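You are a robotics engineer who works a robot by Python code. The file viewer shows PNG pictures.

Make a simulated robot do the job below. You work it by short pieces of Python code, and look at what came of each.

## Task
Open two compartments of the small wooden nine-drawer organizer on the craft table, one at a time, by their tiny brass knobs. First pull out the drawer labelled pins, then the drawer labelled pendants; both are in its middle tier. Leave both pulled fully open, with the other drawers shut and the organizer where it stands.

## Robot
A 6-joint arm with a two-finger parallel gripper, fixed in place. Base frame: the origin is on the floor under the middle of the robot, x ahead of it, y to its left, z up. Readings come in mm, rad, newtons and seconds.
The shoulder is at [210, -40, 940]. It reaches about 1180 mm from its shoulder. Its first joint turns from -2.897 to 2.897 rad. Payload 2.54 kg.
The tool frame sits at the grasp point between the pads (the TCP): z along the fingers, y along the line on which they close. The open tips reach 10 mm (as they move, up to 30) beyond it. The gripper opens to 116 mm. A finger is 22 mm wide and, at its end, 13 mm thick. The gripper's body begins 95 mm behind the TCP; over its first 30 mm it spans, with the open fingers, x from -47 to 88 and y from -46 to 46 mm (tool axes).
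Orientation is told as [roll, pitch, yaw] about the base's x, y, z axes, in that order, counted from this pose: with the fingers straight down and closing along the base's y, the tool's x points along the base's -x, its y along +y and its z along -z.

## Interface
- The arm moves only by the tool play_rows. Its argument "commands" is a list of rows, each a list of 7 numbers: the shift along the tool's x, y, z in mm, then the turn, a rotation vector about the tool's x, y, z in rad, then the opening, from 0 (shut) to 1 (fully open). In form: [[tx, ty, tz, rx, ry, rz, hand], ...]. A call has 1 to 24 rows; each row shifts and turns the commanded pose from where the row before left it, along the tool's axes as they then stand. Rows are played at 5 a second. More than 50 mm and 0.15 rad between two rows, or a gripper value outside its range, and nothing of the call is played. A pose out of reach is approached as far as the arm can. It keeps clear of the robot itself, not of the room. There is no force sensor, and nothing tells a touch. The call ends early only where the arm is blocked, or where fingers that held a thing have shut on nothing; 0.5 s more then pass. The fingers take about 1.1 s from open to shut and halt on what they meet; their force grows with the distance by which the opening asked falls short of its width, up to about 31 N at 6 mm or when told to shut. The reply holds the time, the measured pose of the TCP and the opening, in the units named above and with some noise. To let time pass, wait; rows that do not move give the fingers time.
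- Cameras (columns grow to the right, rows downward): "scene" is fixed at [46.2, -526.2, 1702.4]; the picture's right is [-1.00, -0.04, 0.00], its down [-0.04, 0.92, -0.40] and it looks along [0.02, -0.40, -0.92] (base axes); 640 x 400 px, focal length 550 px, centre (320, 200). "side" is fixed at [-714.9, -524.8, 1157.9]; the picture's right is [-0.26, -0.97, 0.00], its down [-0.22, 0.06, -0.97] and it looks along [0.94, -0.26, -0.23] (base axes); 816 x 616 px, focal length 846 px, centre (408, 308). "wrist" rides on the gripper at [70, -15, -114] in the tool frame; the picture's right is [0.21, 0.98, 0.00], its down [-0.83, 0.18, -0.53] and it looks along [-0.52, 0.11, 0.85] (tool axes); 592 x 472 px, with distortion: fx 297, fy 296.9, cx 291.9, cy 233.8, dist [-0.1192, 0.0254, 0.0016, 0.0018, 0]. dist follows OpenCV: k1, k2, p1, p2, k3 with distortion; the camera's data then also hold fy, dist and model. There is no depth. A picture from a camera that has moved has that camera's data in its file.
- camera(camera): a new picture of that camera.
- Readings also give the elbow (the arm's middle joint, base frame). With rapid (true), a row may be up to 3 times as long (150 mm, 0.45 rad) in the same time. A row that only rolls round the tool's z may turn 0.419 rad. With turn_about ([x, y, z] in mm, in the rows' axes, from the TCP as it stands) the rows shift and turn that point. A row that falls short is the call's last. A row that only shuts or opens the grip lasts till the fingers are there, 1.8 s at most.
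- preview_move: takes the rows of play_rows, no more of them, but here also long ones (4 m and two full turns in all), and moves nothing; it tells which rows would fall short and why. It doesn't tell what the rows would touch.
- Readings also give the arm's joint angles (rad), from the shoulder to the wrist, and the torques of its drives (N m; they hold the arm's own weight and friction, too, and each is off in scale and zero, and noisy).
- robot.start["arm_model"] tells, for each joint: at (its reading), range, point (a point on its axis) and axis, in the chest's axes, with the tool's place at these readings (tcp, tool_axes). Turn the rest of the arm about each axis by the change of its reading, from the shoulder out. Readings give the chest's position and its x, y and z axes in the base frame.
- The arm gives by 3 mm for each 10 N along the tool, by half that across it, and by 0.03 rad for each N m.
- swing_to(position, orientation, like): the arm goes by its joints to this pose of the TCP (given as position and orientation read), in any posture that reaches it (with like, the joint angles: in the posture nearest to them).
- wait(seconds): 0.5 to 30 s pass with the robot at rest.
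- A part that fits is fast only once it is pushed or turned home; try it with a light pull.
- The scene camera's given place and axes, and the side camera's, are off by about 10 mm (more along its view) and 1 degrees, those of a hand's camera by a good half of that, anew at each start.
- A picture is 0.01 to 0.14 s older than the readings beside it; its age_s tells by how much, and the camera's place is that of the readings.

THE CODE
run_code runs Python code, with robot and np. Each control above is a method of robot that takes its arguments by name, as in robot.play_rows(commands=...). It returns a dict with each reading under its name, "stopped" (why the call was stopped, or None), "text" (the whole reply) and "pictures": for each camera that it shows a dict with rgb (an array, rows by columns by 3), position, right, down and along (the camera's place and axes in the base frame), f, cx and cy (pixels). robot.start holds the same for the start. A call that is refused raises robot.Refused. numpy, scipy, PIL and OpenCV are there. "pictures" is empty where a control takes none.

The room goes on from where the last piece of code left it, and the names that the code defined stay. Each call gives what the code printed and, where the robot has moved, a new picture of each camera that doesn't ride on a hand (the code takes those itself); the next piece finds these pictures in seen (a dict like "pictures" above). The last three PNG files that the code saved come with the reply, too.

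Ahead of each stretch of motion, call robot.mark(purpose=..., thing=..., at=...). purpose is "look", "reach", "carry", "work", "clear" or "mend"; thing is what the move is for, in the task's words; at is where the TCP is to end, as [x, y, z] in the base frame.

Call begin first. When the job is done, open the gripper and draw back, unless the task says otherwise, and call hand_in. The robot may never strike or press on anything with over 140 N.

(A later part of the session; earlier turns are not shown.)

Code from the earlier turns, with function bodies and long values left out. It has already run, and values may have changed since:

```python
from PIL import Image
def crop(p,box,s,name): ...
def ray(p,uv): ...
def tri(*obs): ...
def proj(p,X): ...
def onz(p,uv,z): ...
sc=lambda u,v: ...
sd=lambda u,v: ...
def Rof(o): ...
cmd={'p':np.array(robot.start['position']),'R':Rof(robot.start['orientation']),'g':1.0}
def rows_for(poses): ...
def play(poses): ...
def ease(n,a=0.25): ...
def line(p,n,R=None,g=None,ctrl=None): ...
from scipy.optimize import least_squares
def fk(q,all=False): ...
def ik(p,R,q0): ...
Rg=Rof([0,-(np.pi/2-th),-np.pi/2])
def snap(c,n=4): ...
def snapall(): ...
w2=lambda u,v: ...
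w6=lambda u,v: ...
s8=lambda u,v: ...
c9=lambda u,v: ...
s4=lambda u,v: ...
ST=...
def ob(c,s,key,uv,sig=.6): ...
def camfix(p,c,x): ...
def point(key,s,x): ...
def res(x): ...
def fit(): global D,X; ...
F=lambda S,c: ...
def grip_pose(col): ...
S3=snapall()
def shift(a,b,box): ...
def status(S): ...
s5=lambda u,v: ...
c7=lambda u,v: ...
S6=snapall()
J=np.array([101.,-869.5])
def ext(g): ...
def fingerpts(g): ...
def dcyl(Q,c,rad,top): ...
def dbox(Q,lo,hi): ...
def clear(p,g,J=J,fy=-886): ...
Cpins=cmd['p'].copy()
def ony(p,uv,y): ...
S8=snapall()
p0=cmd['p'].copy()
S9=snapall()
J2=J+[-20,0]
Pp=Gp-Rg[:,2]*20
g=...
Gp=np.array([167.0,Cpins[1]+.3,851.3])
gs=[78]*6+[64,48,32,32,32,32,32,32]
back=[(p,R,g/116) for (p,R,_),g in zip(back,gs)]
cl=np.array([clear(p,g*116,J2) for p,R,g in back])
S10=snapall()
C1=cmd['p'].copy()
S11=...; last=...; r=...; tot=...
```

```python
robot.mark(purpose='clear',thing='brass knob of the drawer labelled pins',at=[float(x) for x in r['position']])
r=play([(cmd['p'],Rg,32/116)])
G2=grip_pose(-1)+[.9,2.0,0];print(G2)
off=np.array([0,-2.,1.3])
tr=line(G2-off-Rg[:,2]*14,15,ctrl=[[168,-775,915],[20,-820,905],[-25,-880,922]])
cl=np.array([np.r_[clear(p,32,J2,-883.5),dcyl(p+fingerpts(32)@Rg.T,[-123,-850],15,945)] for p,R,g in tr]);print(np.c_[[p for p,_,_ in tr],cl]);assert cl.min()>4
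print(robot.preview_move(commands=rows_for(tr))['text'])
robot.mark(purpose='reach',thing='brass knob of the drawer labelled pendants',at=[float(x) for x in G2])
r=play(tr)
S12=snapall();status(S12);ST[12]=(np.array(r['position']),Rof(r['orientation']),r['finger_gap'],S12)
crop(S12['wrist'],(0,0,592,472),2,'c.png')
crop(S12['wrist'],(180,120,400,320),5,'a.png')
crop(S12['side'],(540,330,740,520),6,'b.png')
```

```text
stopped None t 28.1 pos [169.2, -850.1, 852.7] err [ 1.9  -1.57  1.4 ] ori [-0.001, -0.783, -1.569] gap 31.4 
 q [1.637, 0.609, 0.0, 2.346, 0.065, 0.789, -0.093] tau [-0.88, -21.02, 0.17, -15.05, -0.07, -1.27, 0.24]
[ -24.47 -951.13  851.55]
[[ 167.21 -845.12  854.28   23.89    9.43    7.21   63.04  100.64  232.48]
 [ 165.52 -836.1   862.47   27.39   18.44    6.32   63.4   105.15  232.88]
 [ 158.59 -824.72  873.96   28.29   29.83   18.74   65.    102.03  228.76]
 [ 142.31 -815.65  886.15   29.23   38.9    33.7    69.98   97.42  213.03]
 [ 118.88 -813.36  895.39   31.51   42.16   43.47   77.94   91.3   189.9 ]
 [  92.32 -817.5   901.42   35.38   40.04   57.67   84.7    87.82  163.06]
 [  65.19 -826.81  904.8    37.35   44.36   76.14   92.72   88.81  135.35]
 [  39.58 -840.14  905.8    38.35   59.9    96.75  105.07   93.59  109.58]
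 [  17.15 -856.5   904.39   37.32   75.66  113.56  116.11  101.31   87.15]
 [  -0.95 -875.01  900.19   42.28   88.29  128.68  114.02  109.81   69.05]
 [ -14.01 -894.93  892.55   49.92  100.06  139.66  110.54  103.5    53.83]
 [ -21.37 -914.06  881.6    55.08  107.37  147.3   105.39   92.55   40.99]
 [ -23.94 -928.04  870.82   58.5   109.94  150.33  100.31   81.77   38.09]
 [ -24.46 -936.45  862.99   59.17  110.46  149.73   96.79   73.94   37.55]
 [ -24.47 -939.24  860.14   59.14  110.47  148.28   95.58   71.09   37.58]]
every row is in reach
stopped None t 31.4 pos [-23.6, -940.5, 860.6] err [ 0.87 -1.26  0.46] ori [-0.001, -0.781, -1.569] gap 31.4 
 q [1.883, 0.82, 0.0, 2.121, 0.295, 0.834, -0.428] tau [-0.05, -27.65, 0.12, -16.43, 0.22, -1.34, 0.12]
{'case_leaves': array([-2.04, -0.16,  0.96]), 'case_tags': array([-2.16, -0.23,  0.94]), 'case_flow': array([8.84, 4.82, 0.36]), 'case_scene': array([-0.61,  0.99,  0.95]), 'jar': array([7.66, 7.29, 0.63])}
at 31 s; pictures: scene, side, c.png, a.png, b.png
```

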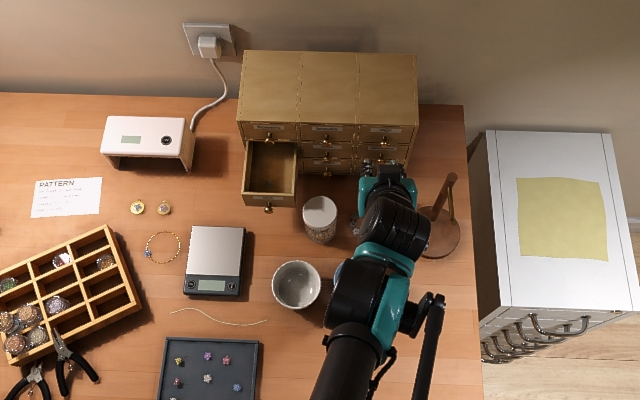

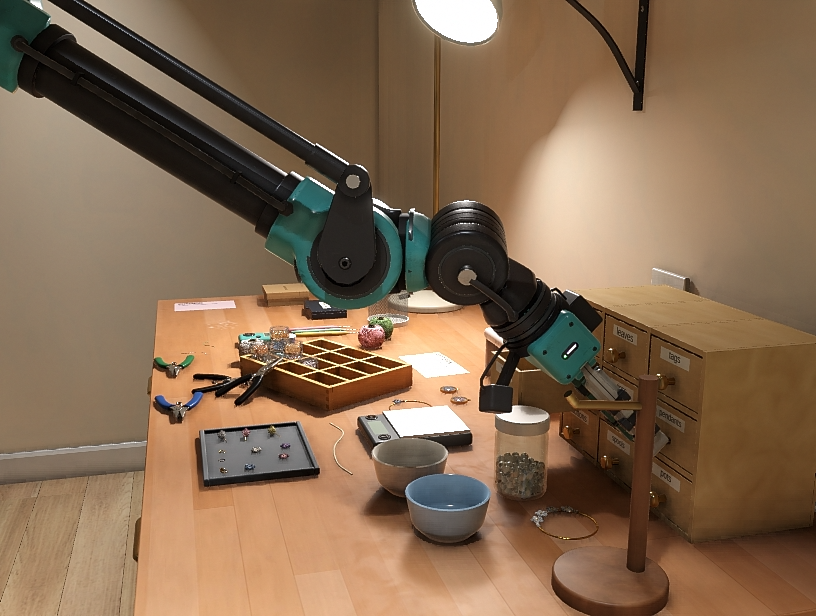

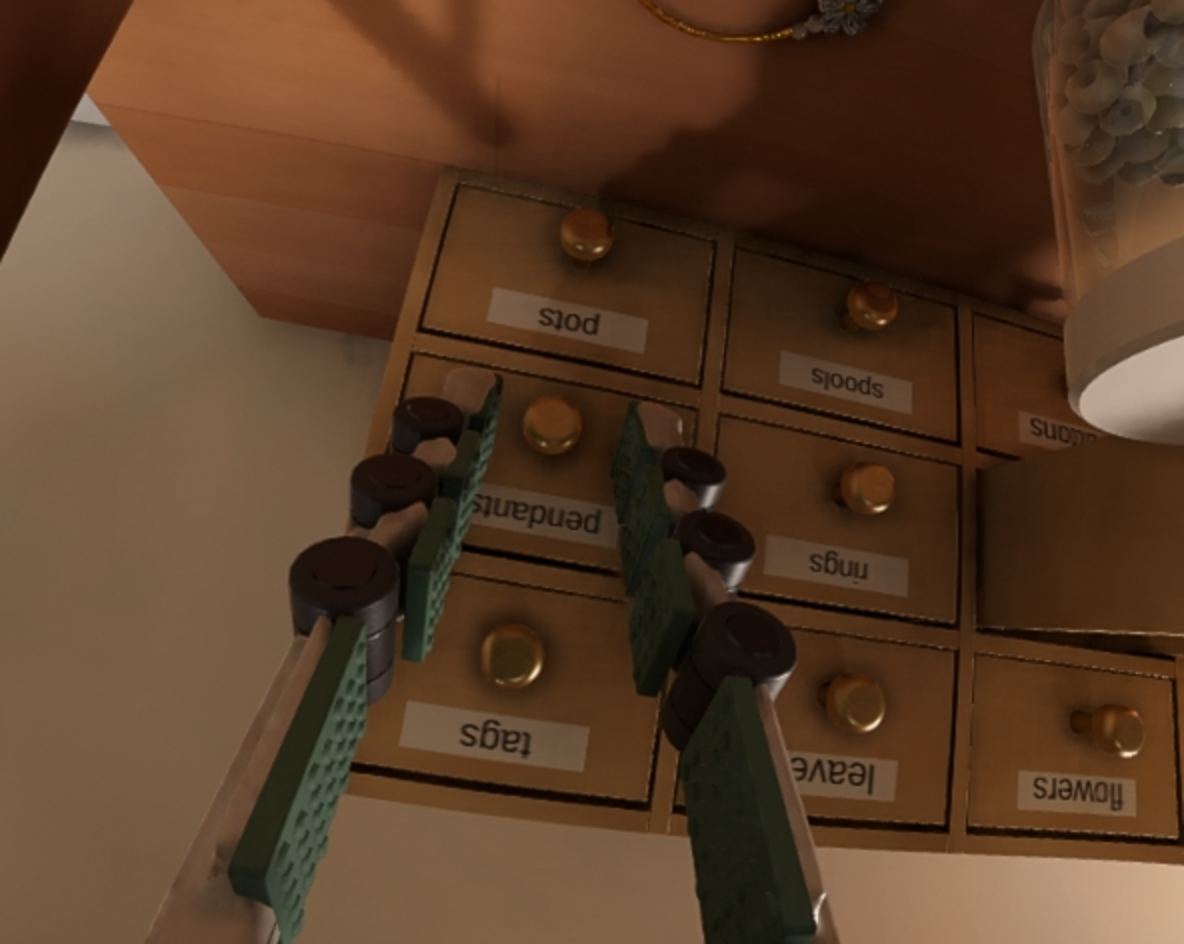

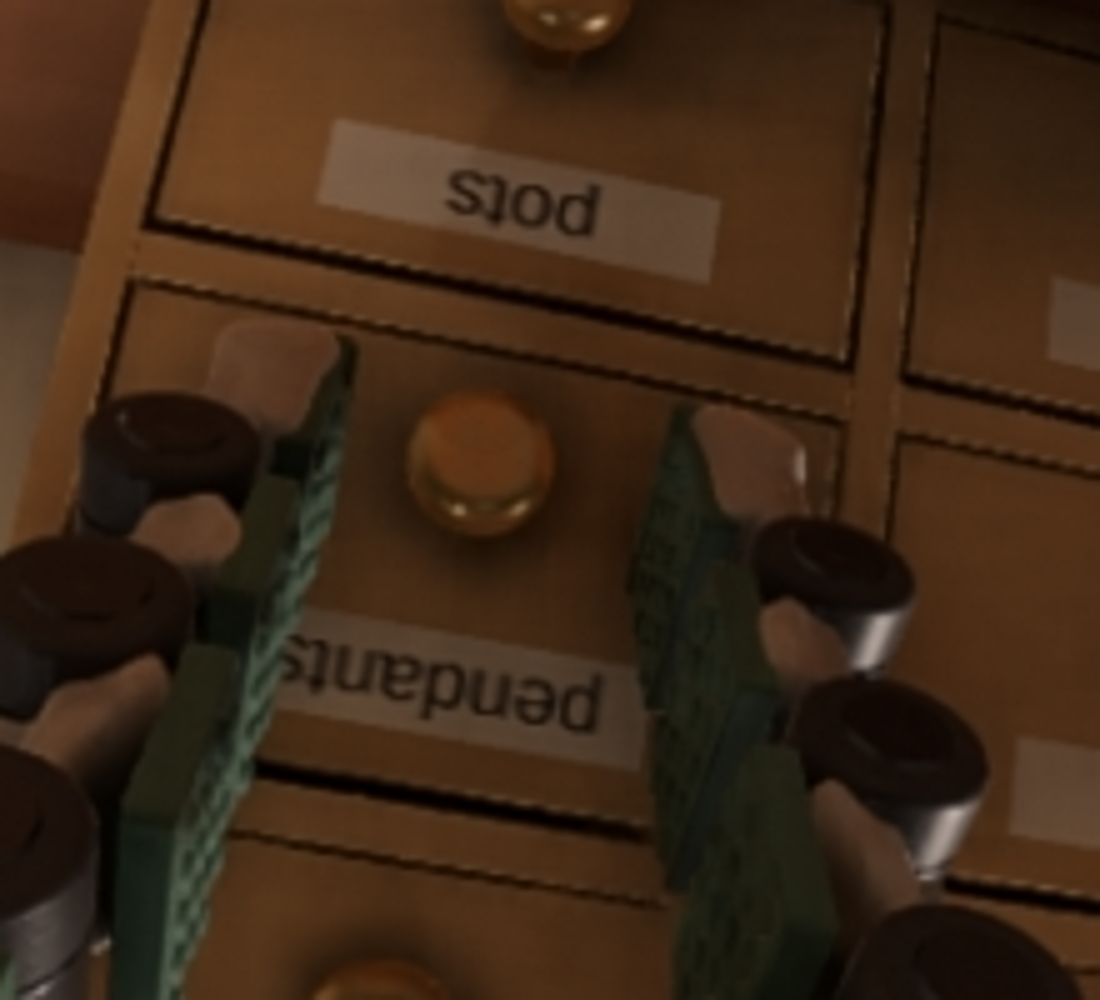

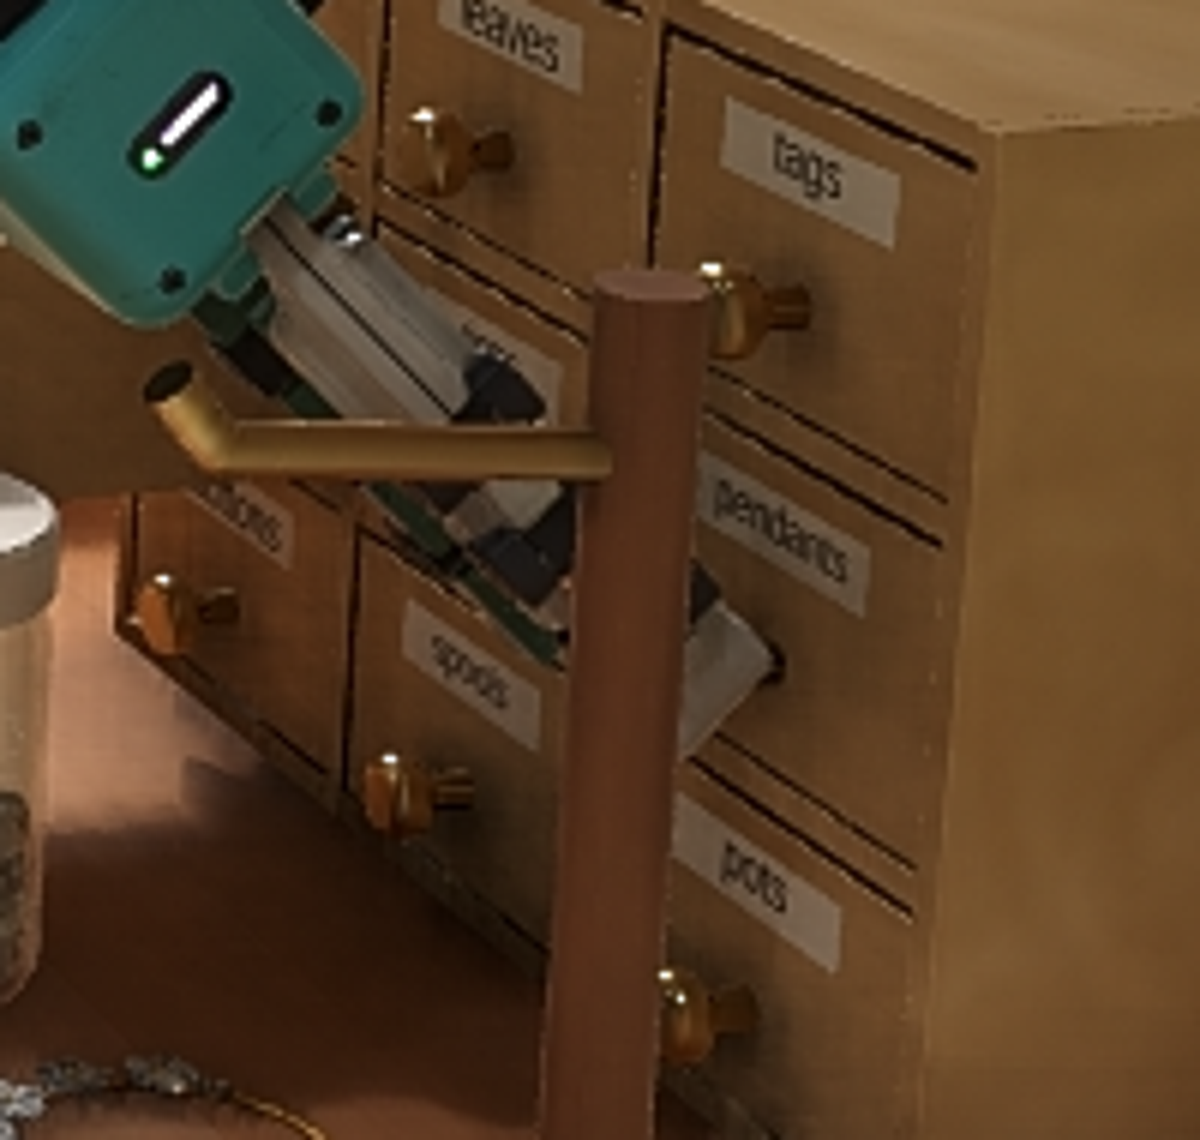

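```python
pw=F(S12,'wrist')
oo=[(('k',-1,0),(180+481/5,120+464/5)),(('k',-1,-1),w2(586.5,235)),(('k',-1,1),w2(512.5,656)),(('k',0,0),w2(867,488.5)),(('k',0,1),w2(856,704)),(('k',0,-1),w2(872,305)),(('k',1,1),w2(1118,731)),
(('c',-1,-1,-1,-1),w2(458,182)),(('c',-1,-1,1,-1),w2(716,241)),(('c',-1,-1,-1,1),w2(419,331)),(('c',-1,-1,1,1),w2(700,386)),(('c',0,0,1,-1),w2(960,465)),(('c',0,0,1,1),w2(957,627)),(('c',-1,1,1,1),w2(648,806)),(('c',0,1,1,1),w2(947,825))]
def f(x):
    Y=X.copy();Y[:4]+=x;return np.concatenate([proj(pw,point(k,1,Y))-uv for k,uv in oo])
s=least_squares(f,np.zeros(4),x_scale=[1,1,1,.01]);Y=X.copy();Y[:4]+=s.x;print(s.x[:3],Y[3],np.abs(s.fun).max())
K=point(('k',-1,0),1,Y);p,R=ST[12][:2];kt=R.T@(K-p);print('knob',K,'in tool',kt)
# the knob's place in the tool during the first, good grip
k3=ony(F(S3,'wrist'),(180+492/5,120+507/5),-971.15);kt3=ST[3][1].T@(k3-ST[3][0]);print('before',kt3)
mv=Rg@(kt-kt3)+[0,.6,-.3];print(mv);assert abs(mv[0])<4 and -15<mv[1]<-7 and -12<mv[2]<-4
tg=cmd['p']+mv
r=play(line(tg,3)+[(tg,Rg,9/116)])
S13=snapall();status(S13)
crop(S13['wrist'],(180,120,400,320),5,'a.png')
```

```text
[ 2.01  2.82 -0.42] 0.004463162154189377 1.539528864700742
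knob [ -23.38 -969.03  837.34] in tool [-3.89  0.21 36.61]
before [-0.36  1.66 23.29]
[ -1.46 -11.31  -7.22]
stopped None t 33.7 pos [-24.2, -952.5, 854.4] err [ 1.73 -1.95  1.47] ori [0.0, -0.787, -1.569] gap 16.1 
 q [1.88, 0.85, 0.0, 2.114, 0.297, 0.829, -0.426] tau [-0.36, -27.9, 0.28, -17.86, 0.27, -1.43, 0.21]
{'case_leaves': array([-1.69, -0.02,  0.74]), 'case_tags': array([-2.14, -0.21,  0.94]), 'case_flow': array([-0.26,  2.45,  0.27]), 'case_scene': array([-0.55,  1.01,  0.95]), 'jar': array([7.64, 7.26, 0.64])}
at 34 s; pictures: scene, side, a.png
```

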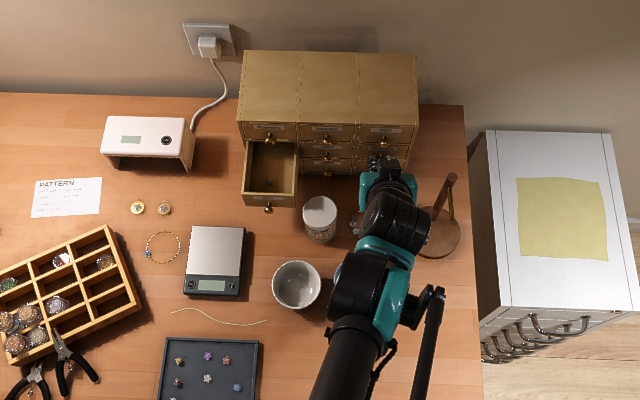

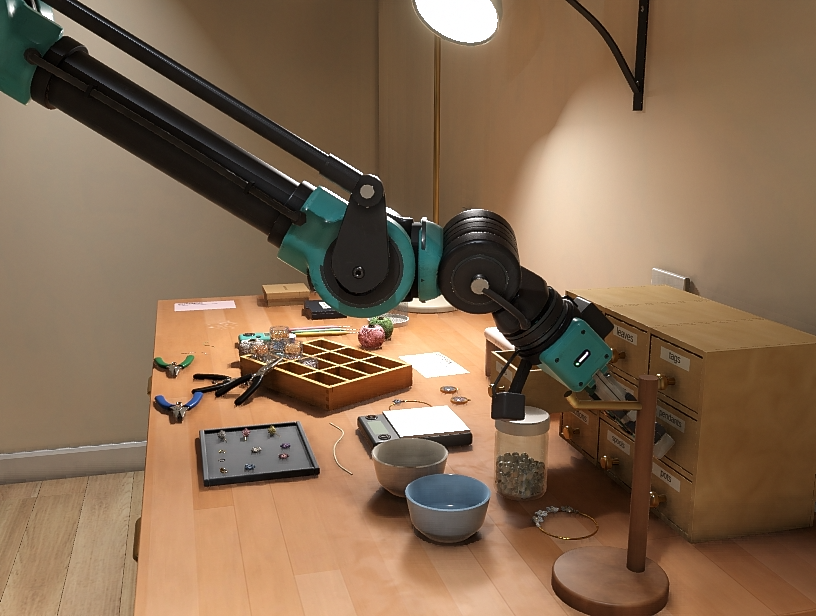

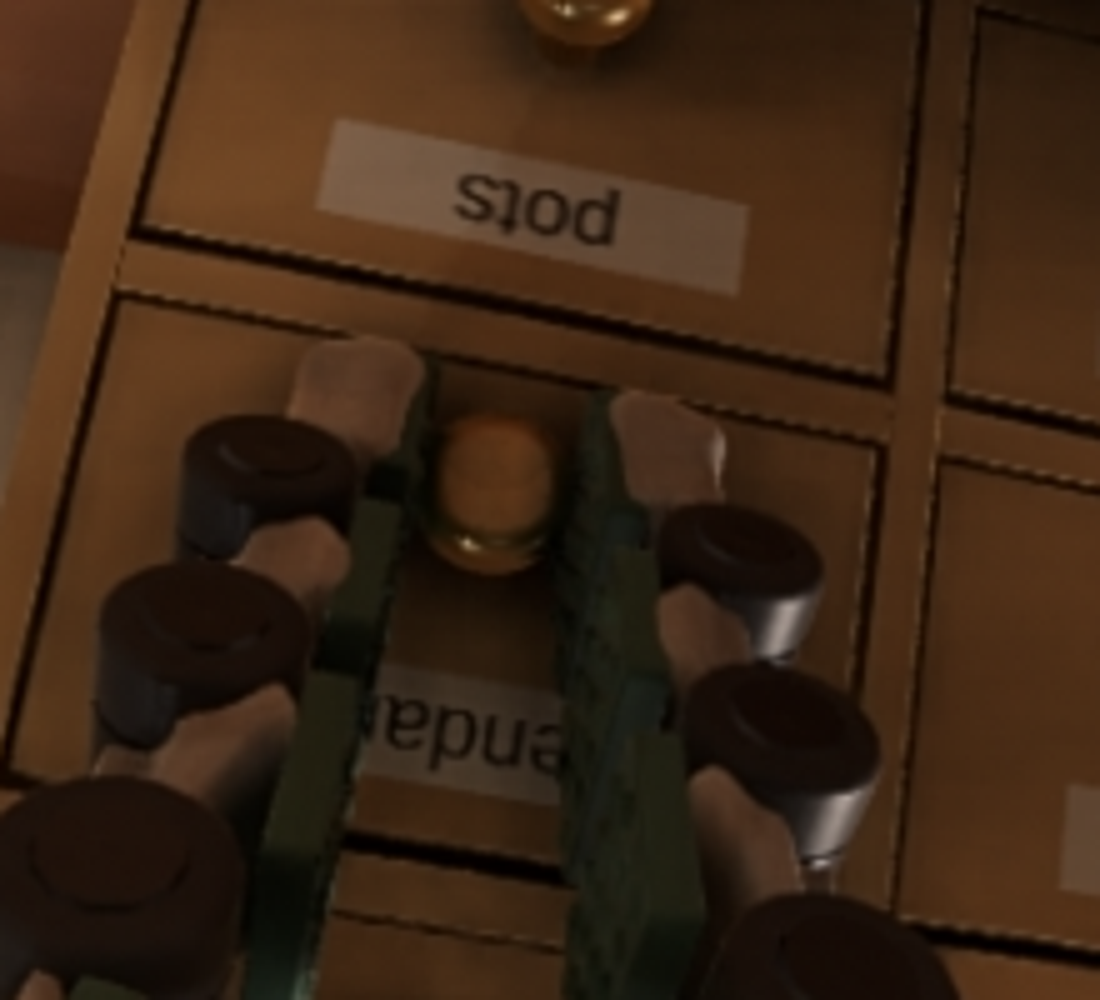

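```python
u=np.array([-.0045,1,0]);C2=cmd['p'].copy();M2=np.array(r['position'])
robot.mark(purpose='work',thing='drawer labelled pendants',at=[float(x) for x in M2+u*100])
r=play([(C2+u*d,Rg,9/116) for d in (2,8,18,30,43,56,69,80,88,94,97.5,99.5,100.7)])
S14=snapall();status(S14);print('moved',np.array(r['position'])-M2,'slip',shift(S13['wrist'],S14['wrist'],(262,255,290,282)),'case',shift(S13['side'],S14['side'],(658,340,708,378)))
crop(S14['side'],(470,280,750,550),4,'b.png')
crop(S14['scene'],(225,95,435,250),6,'a.png')
```

```text
stopped None t 36.5 pos [-26.9, -852.3, 853.2] err [-0.52 -2.45  0.27] ori [0.0, -0.787, -1.569] gap 16.1 
 q [1.927, 0.679, 0.0, 2.281, 0.337, 0.843, -0.485] tau [0.09, -24.83, 0.35, -15.62, 0.26, -1.34, 0.21]
{'case_leaves': array([-1.95, -0.05,  0.97]), 'case_tags': array([-1.92, -0.13,  0.94]), 'case_flow': array([-2.01, -0.02,  0.99]), 'case_scene': array([-0.42,  1.08,  0.95]), 'jar': array([7.7 , 7.31, 0.63])}
moved [ -2.7 100.2  -1.2] slip [ 0.03 -0.02  1.  ] case [ 0.02 -0.01  0.99]
at 37 s; pictures: scene, side, b.png, a.png
```

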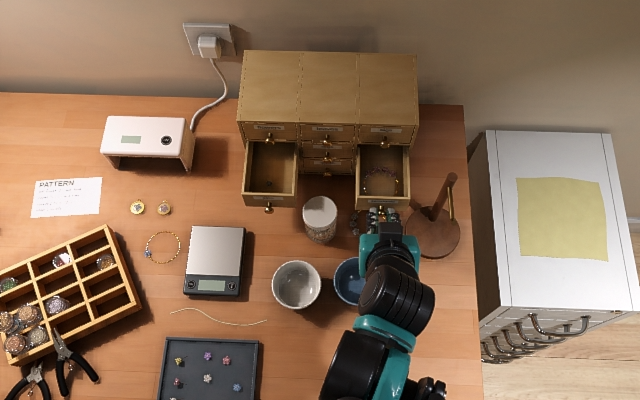

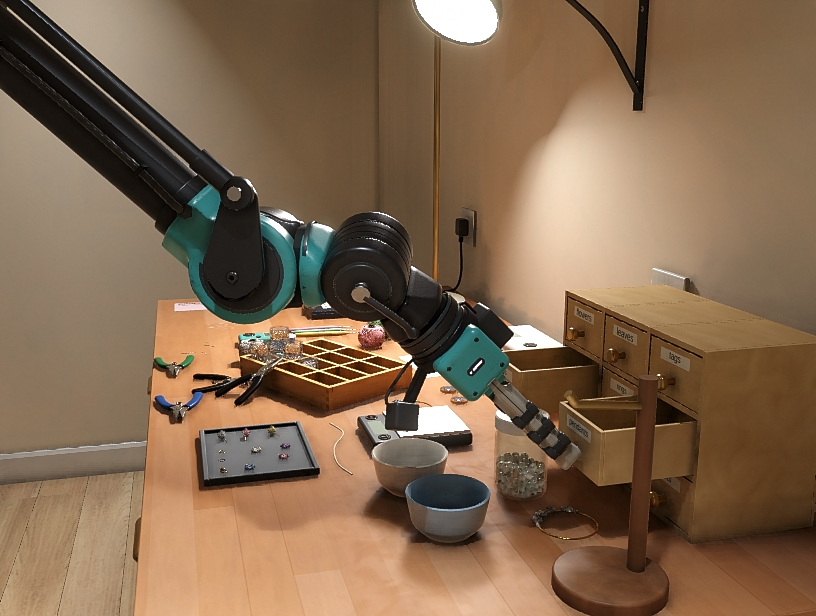

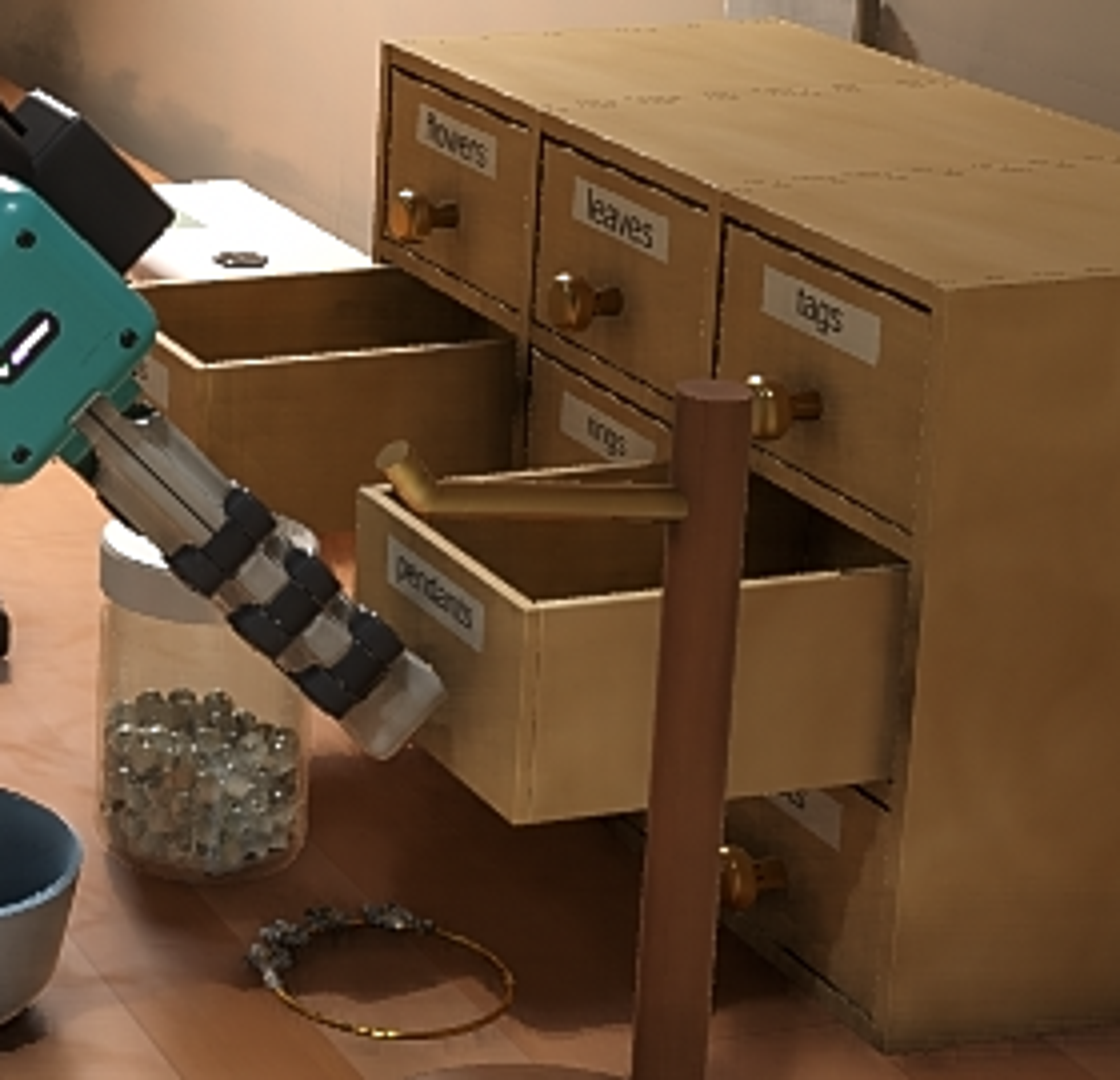

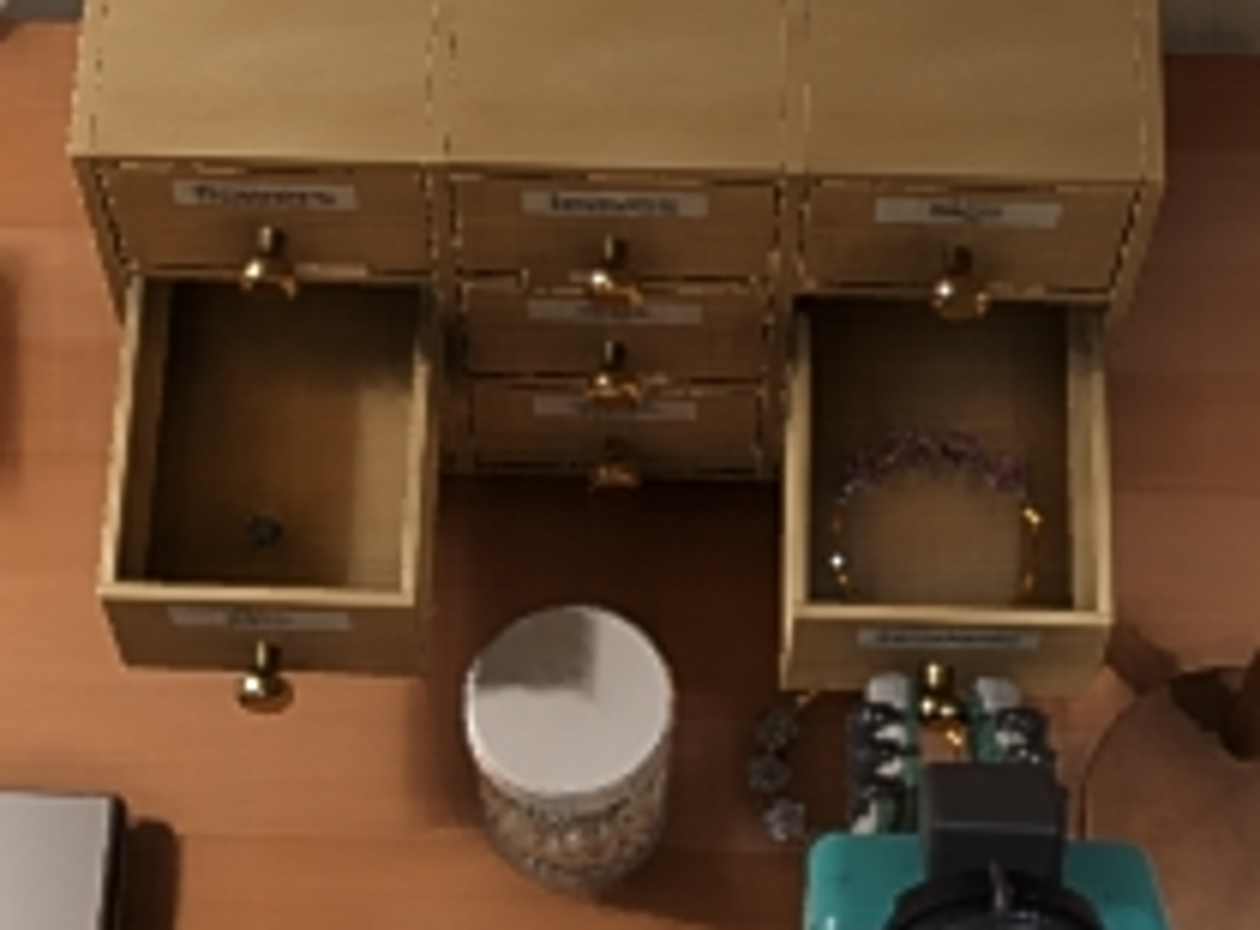

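```python
r=play([(cmd['p']+u*2,Rg,9/116)])
S15=snapall();status(S15)
print('drawer',shift(S14['side'],S15['side'],(592,420,625,492)),'case',shift(S14['side'],S15['side'],(658,340,708,378)),'hand',shift(S14['side'],S15['side'],(450,335,500,390)))
```

```text
stopped None t 37.2 pos [-25.4, -852.2, 852.9] err [ 0.99 -4.35 -0.03] ori [-0.001, -0.79, -1.569] gap 16.1 
 q [1.925, 0.677, 0.0, 2.285, 0.339, 0.84, -0.485] tau [1.79, -25.16, -0.03, -14.17, 0.07, -0.85, 0.21]
{'case_leaves': array([-2.08, -0.01,  0.97]), 'case_tags': array([-2.07,  0.07,  0.93]), 'case_flow': array([-2.  ,  0.04,  0.98]), 'case_scene': array([-0.44,  1.19,  0.94]), 'jar': array([7.74, 7.34, 0.64])}
drawer [-0.78 -0.07  0.99] case [-0.73 -0.11  0.94] hand [-1.26  0.34  0.99]
at 37 s; pictures: scene, side
```

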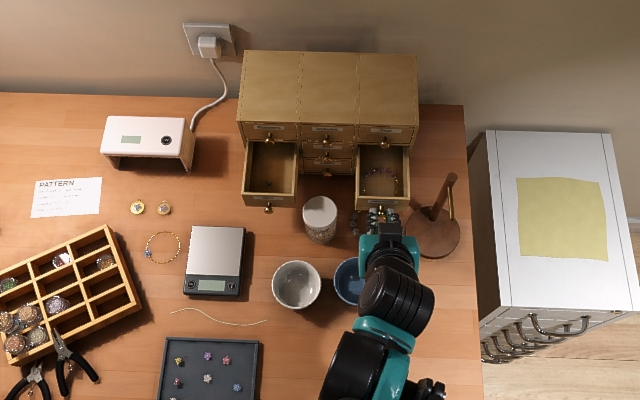

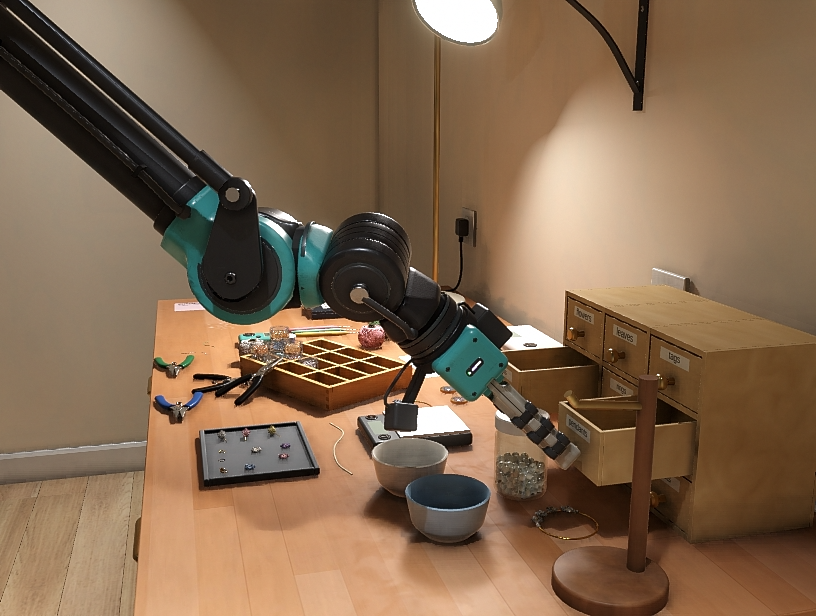

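```python
E=cmd['p']-Rg[:,2]*170
robot.mark(purpose='clear',thing='brass knob of the drawer labelled pendants',at=[float(x) for x in E])
out=[(p,R,g/116) for (p,R,_),g in zip(line(E,8),[34,34,34,50,72,94,116,116])]
r=play([(cmd['p'],Rg,34/116)]+out)
S16=snapall();status(S16)
print('pend',shift(S15['side'],S16['side'],(592,420,625,492)),'pins',shift(S11['side'],S16['side'],(488,346,526,380)))
crop(S16['side'],(470,280,750,550),4,'b.png')
crop(S16['scene'],(225,95,435,250),6,'a.png')
Image.fromarray(S16['wrist']['rgb'][::-1,::-1]).resize((1184,944),Image.BICUBIC).save('c.png')
```

```text
stopped None t 39.8 pos [-25.9, -727.9, 974.2] err [ 0.49 -0.26  1.07] ori [-0.004, -0.783, -1.566] gap 115.8 
 q [2.0, 0.309, 0.0, 2.147, 0.391, 0.871, -0.574] tau [-0.53, -17.35, 0.56, -16.28, 0.21, -1.23, 0.29]
{'case_leaves': array([-2.07, -0.02,  0.97]), 'case_tags': array([-2.09,  0.08,  0.93]), 'case_flow': array([-2.01,  0.06,  0.98]), 'case_scene': array([-0.44,  1.19,  0.94]), 'jar': array([7.86, 7.3 , 0.79])}
pend [-0.12 -0.02  0.99] pins [-0.19  0.13  0.93]
at 40 s; pictures: scene, side, b.png, a.png, c.png
```

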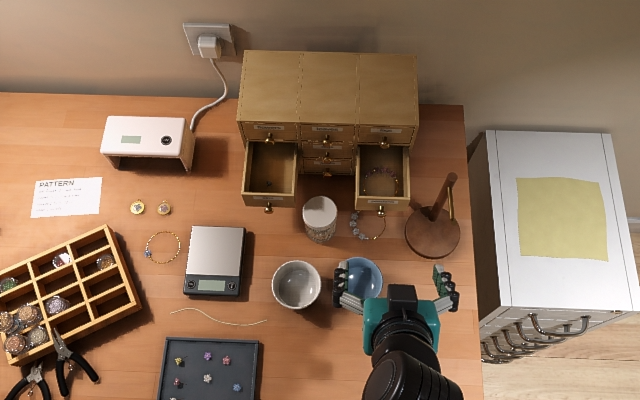

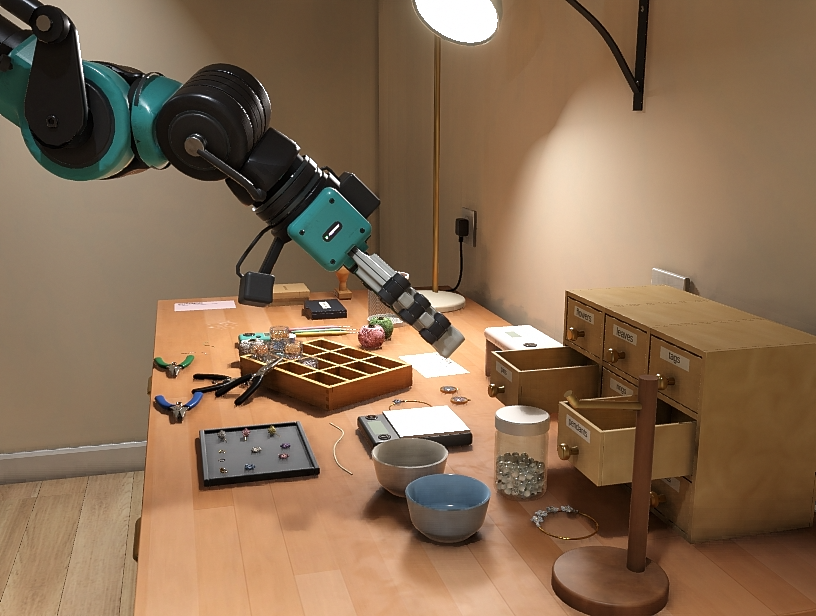

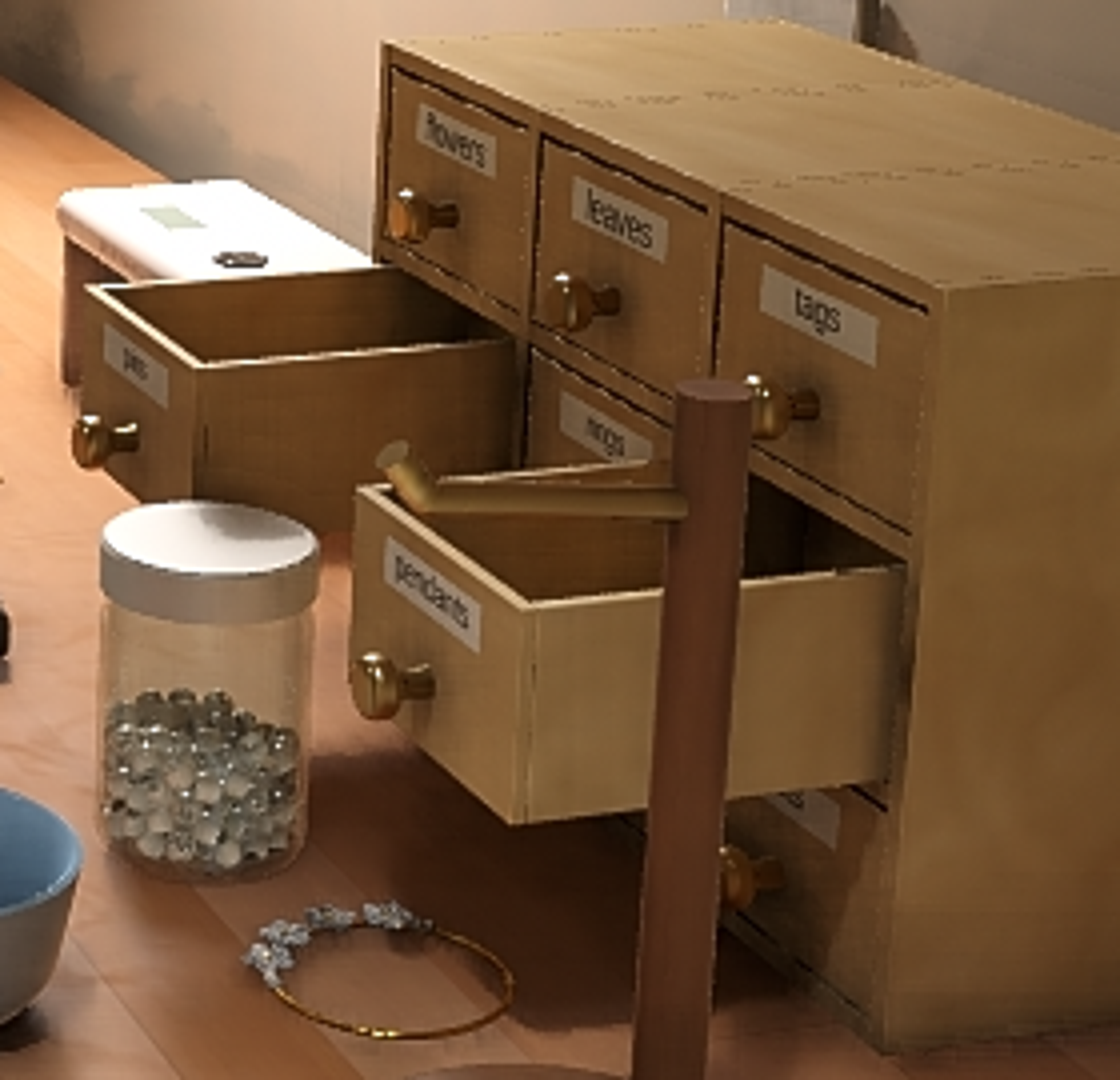

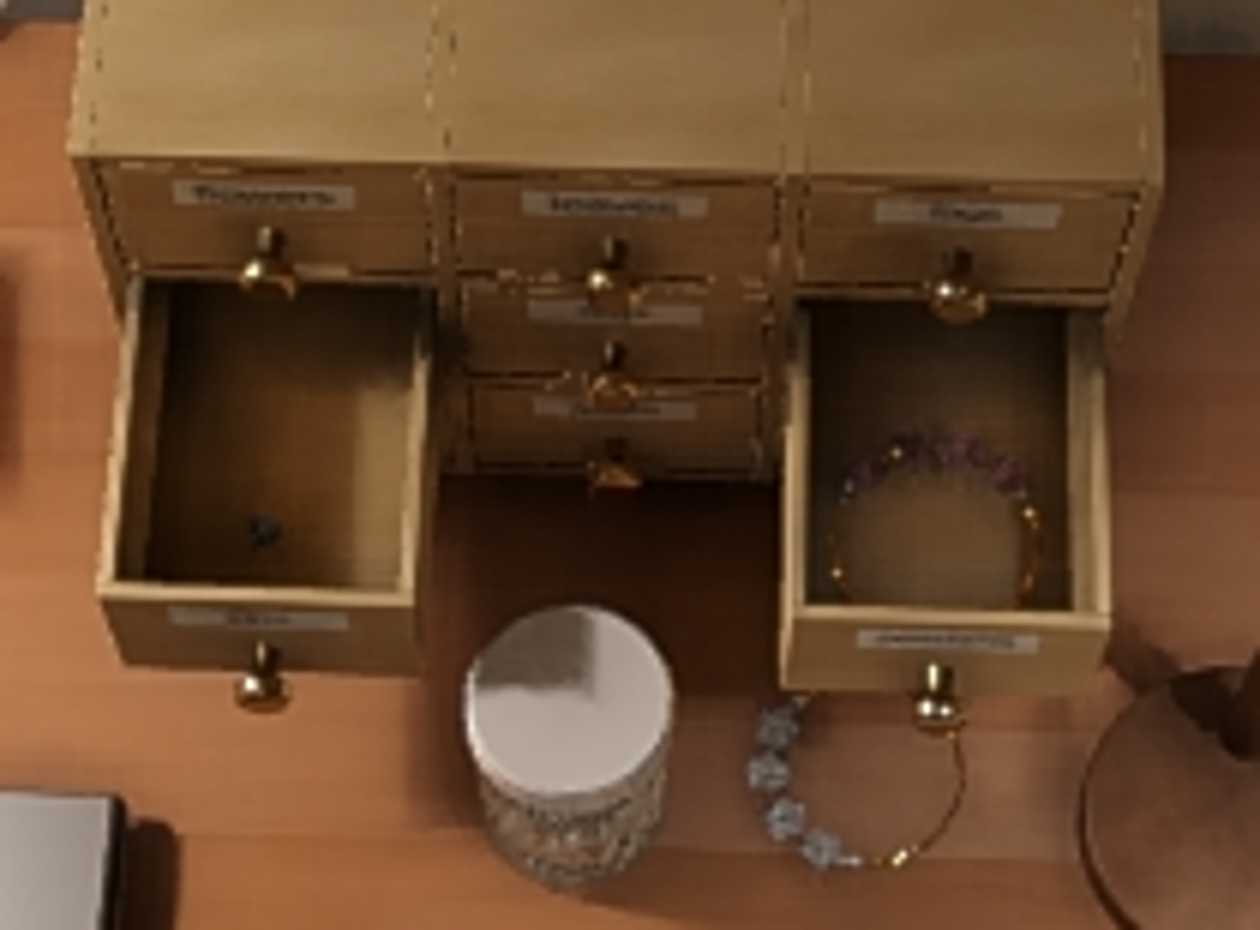

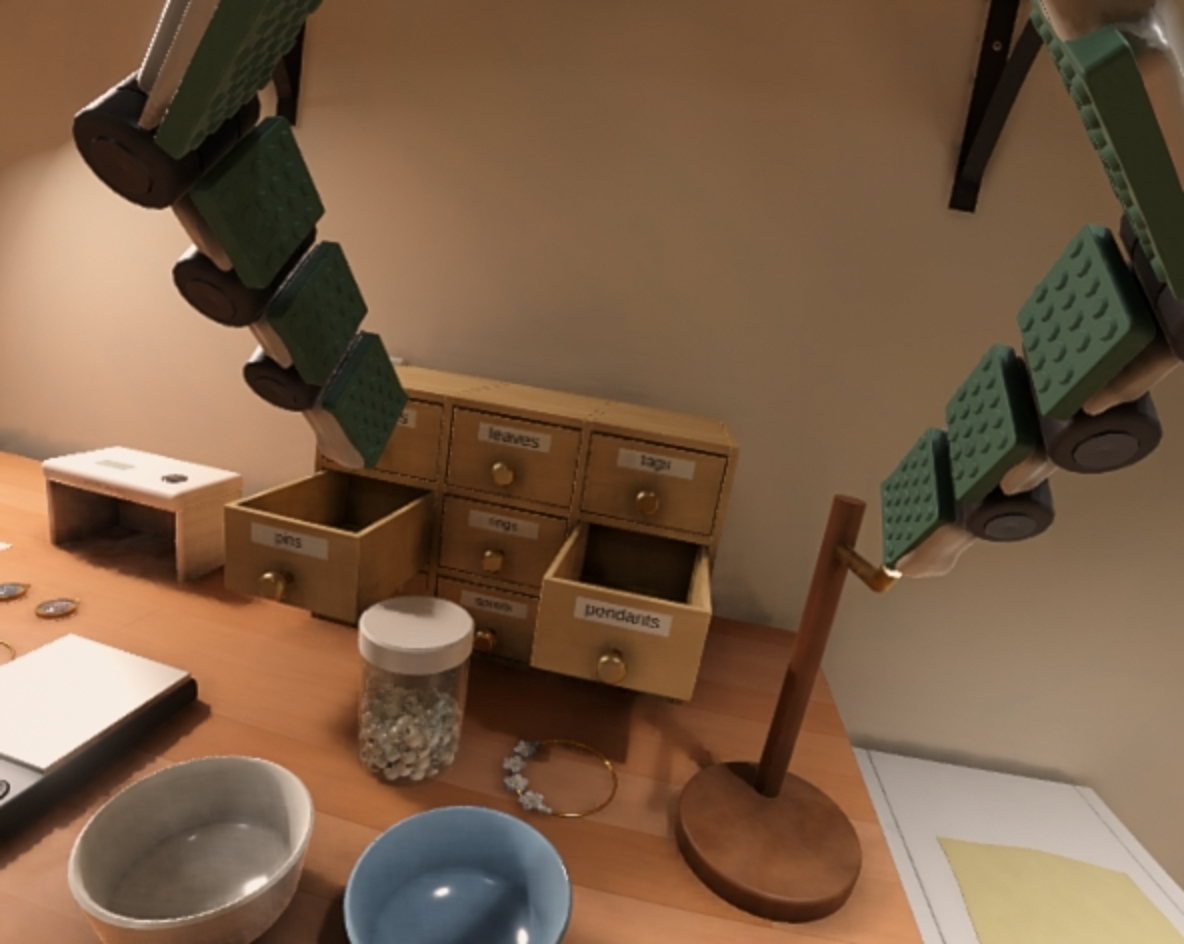

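Request:
hand_in()

```text
Handed in.
```

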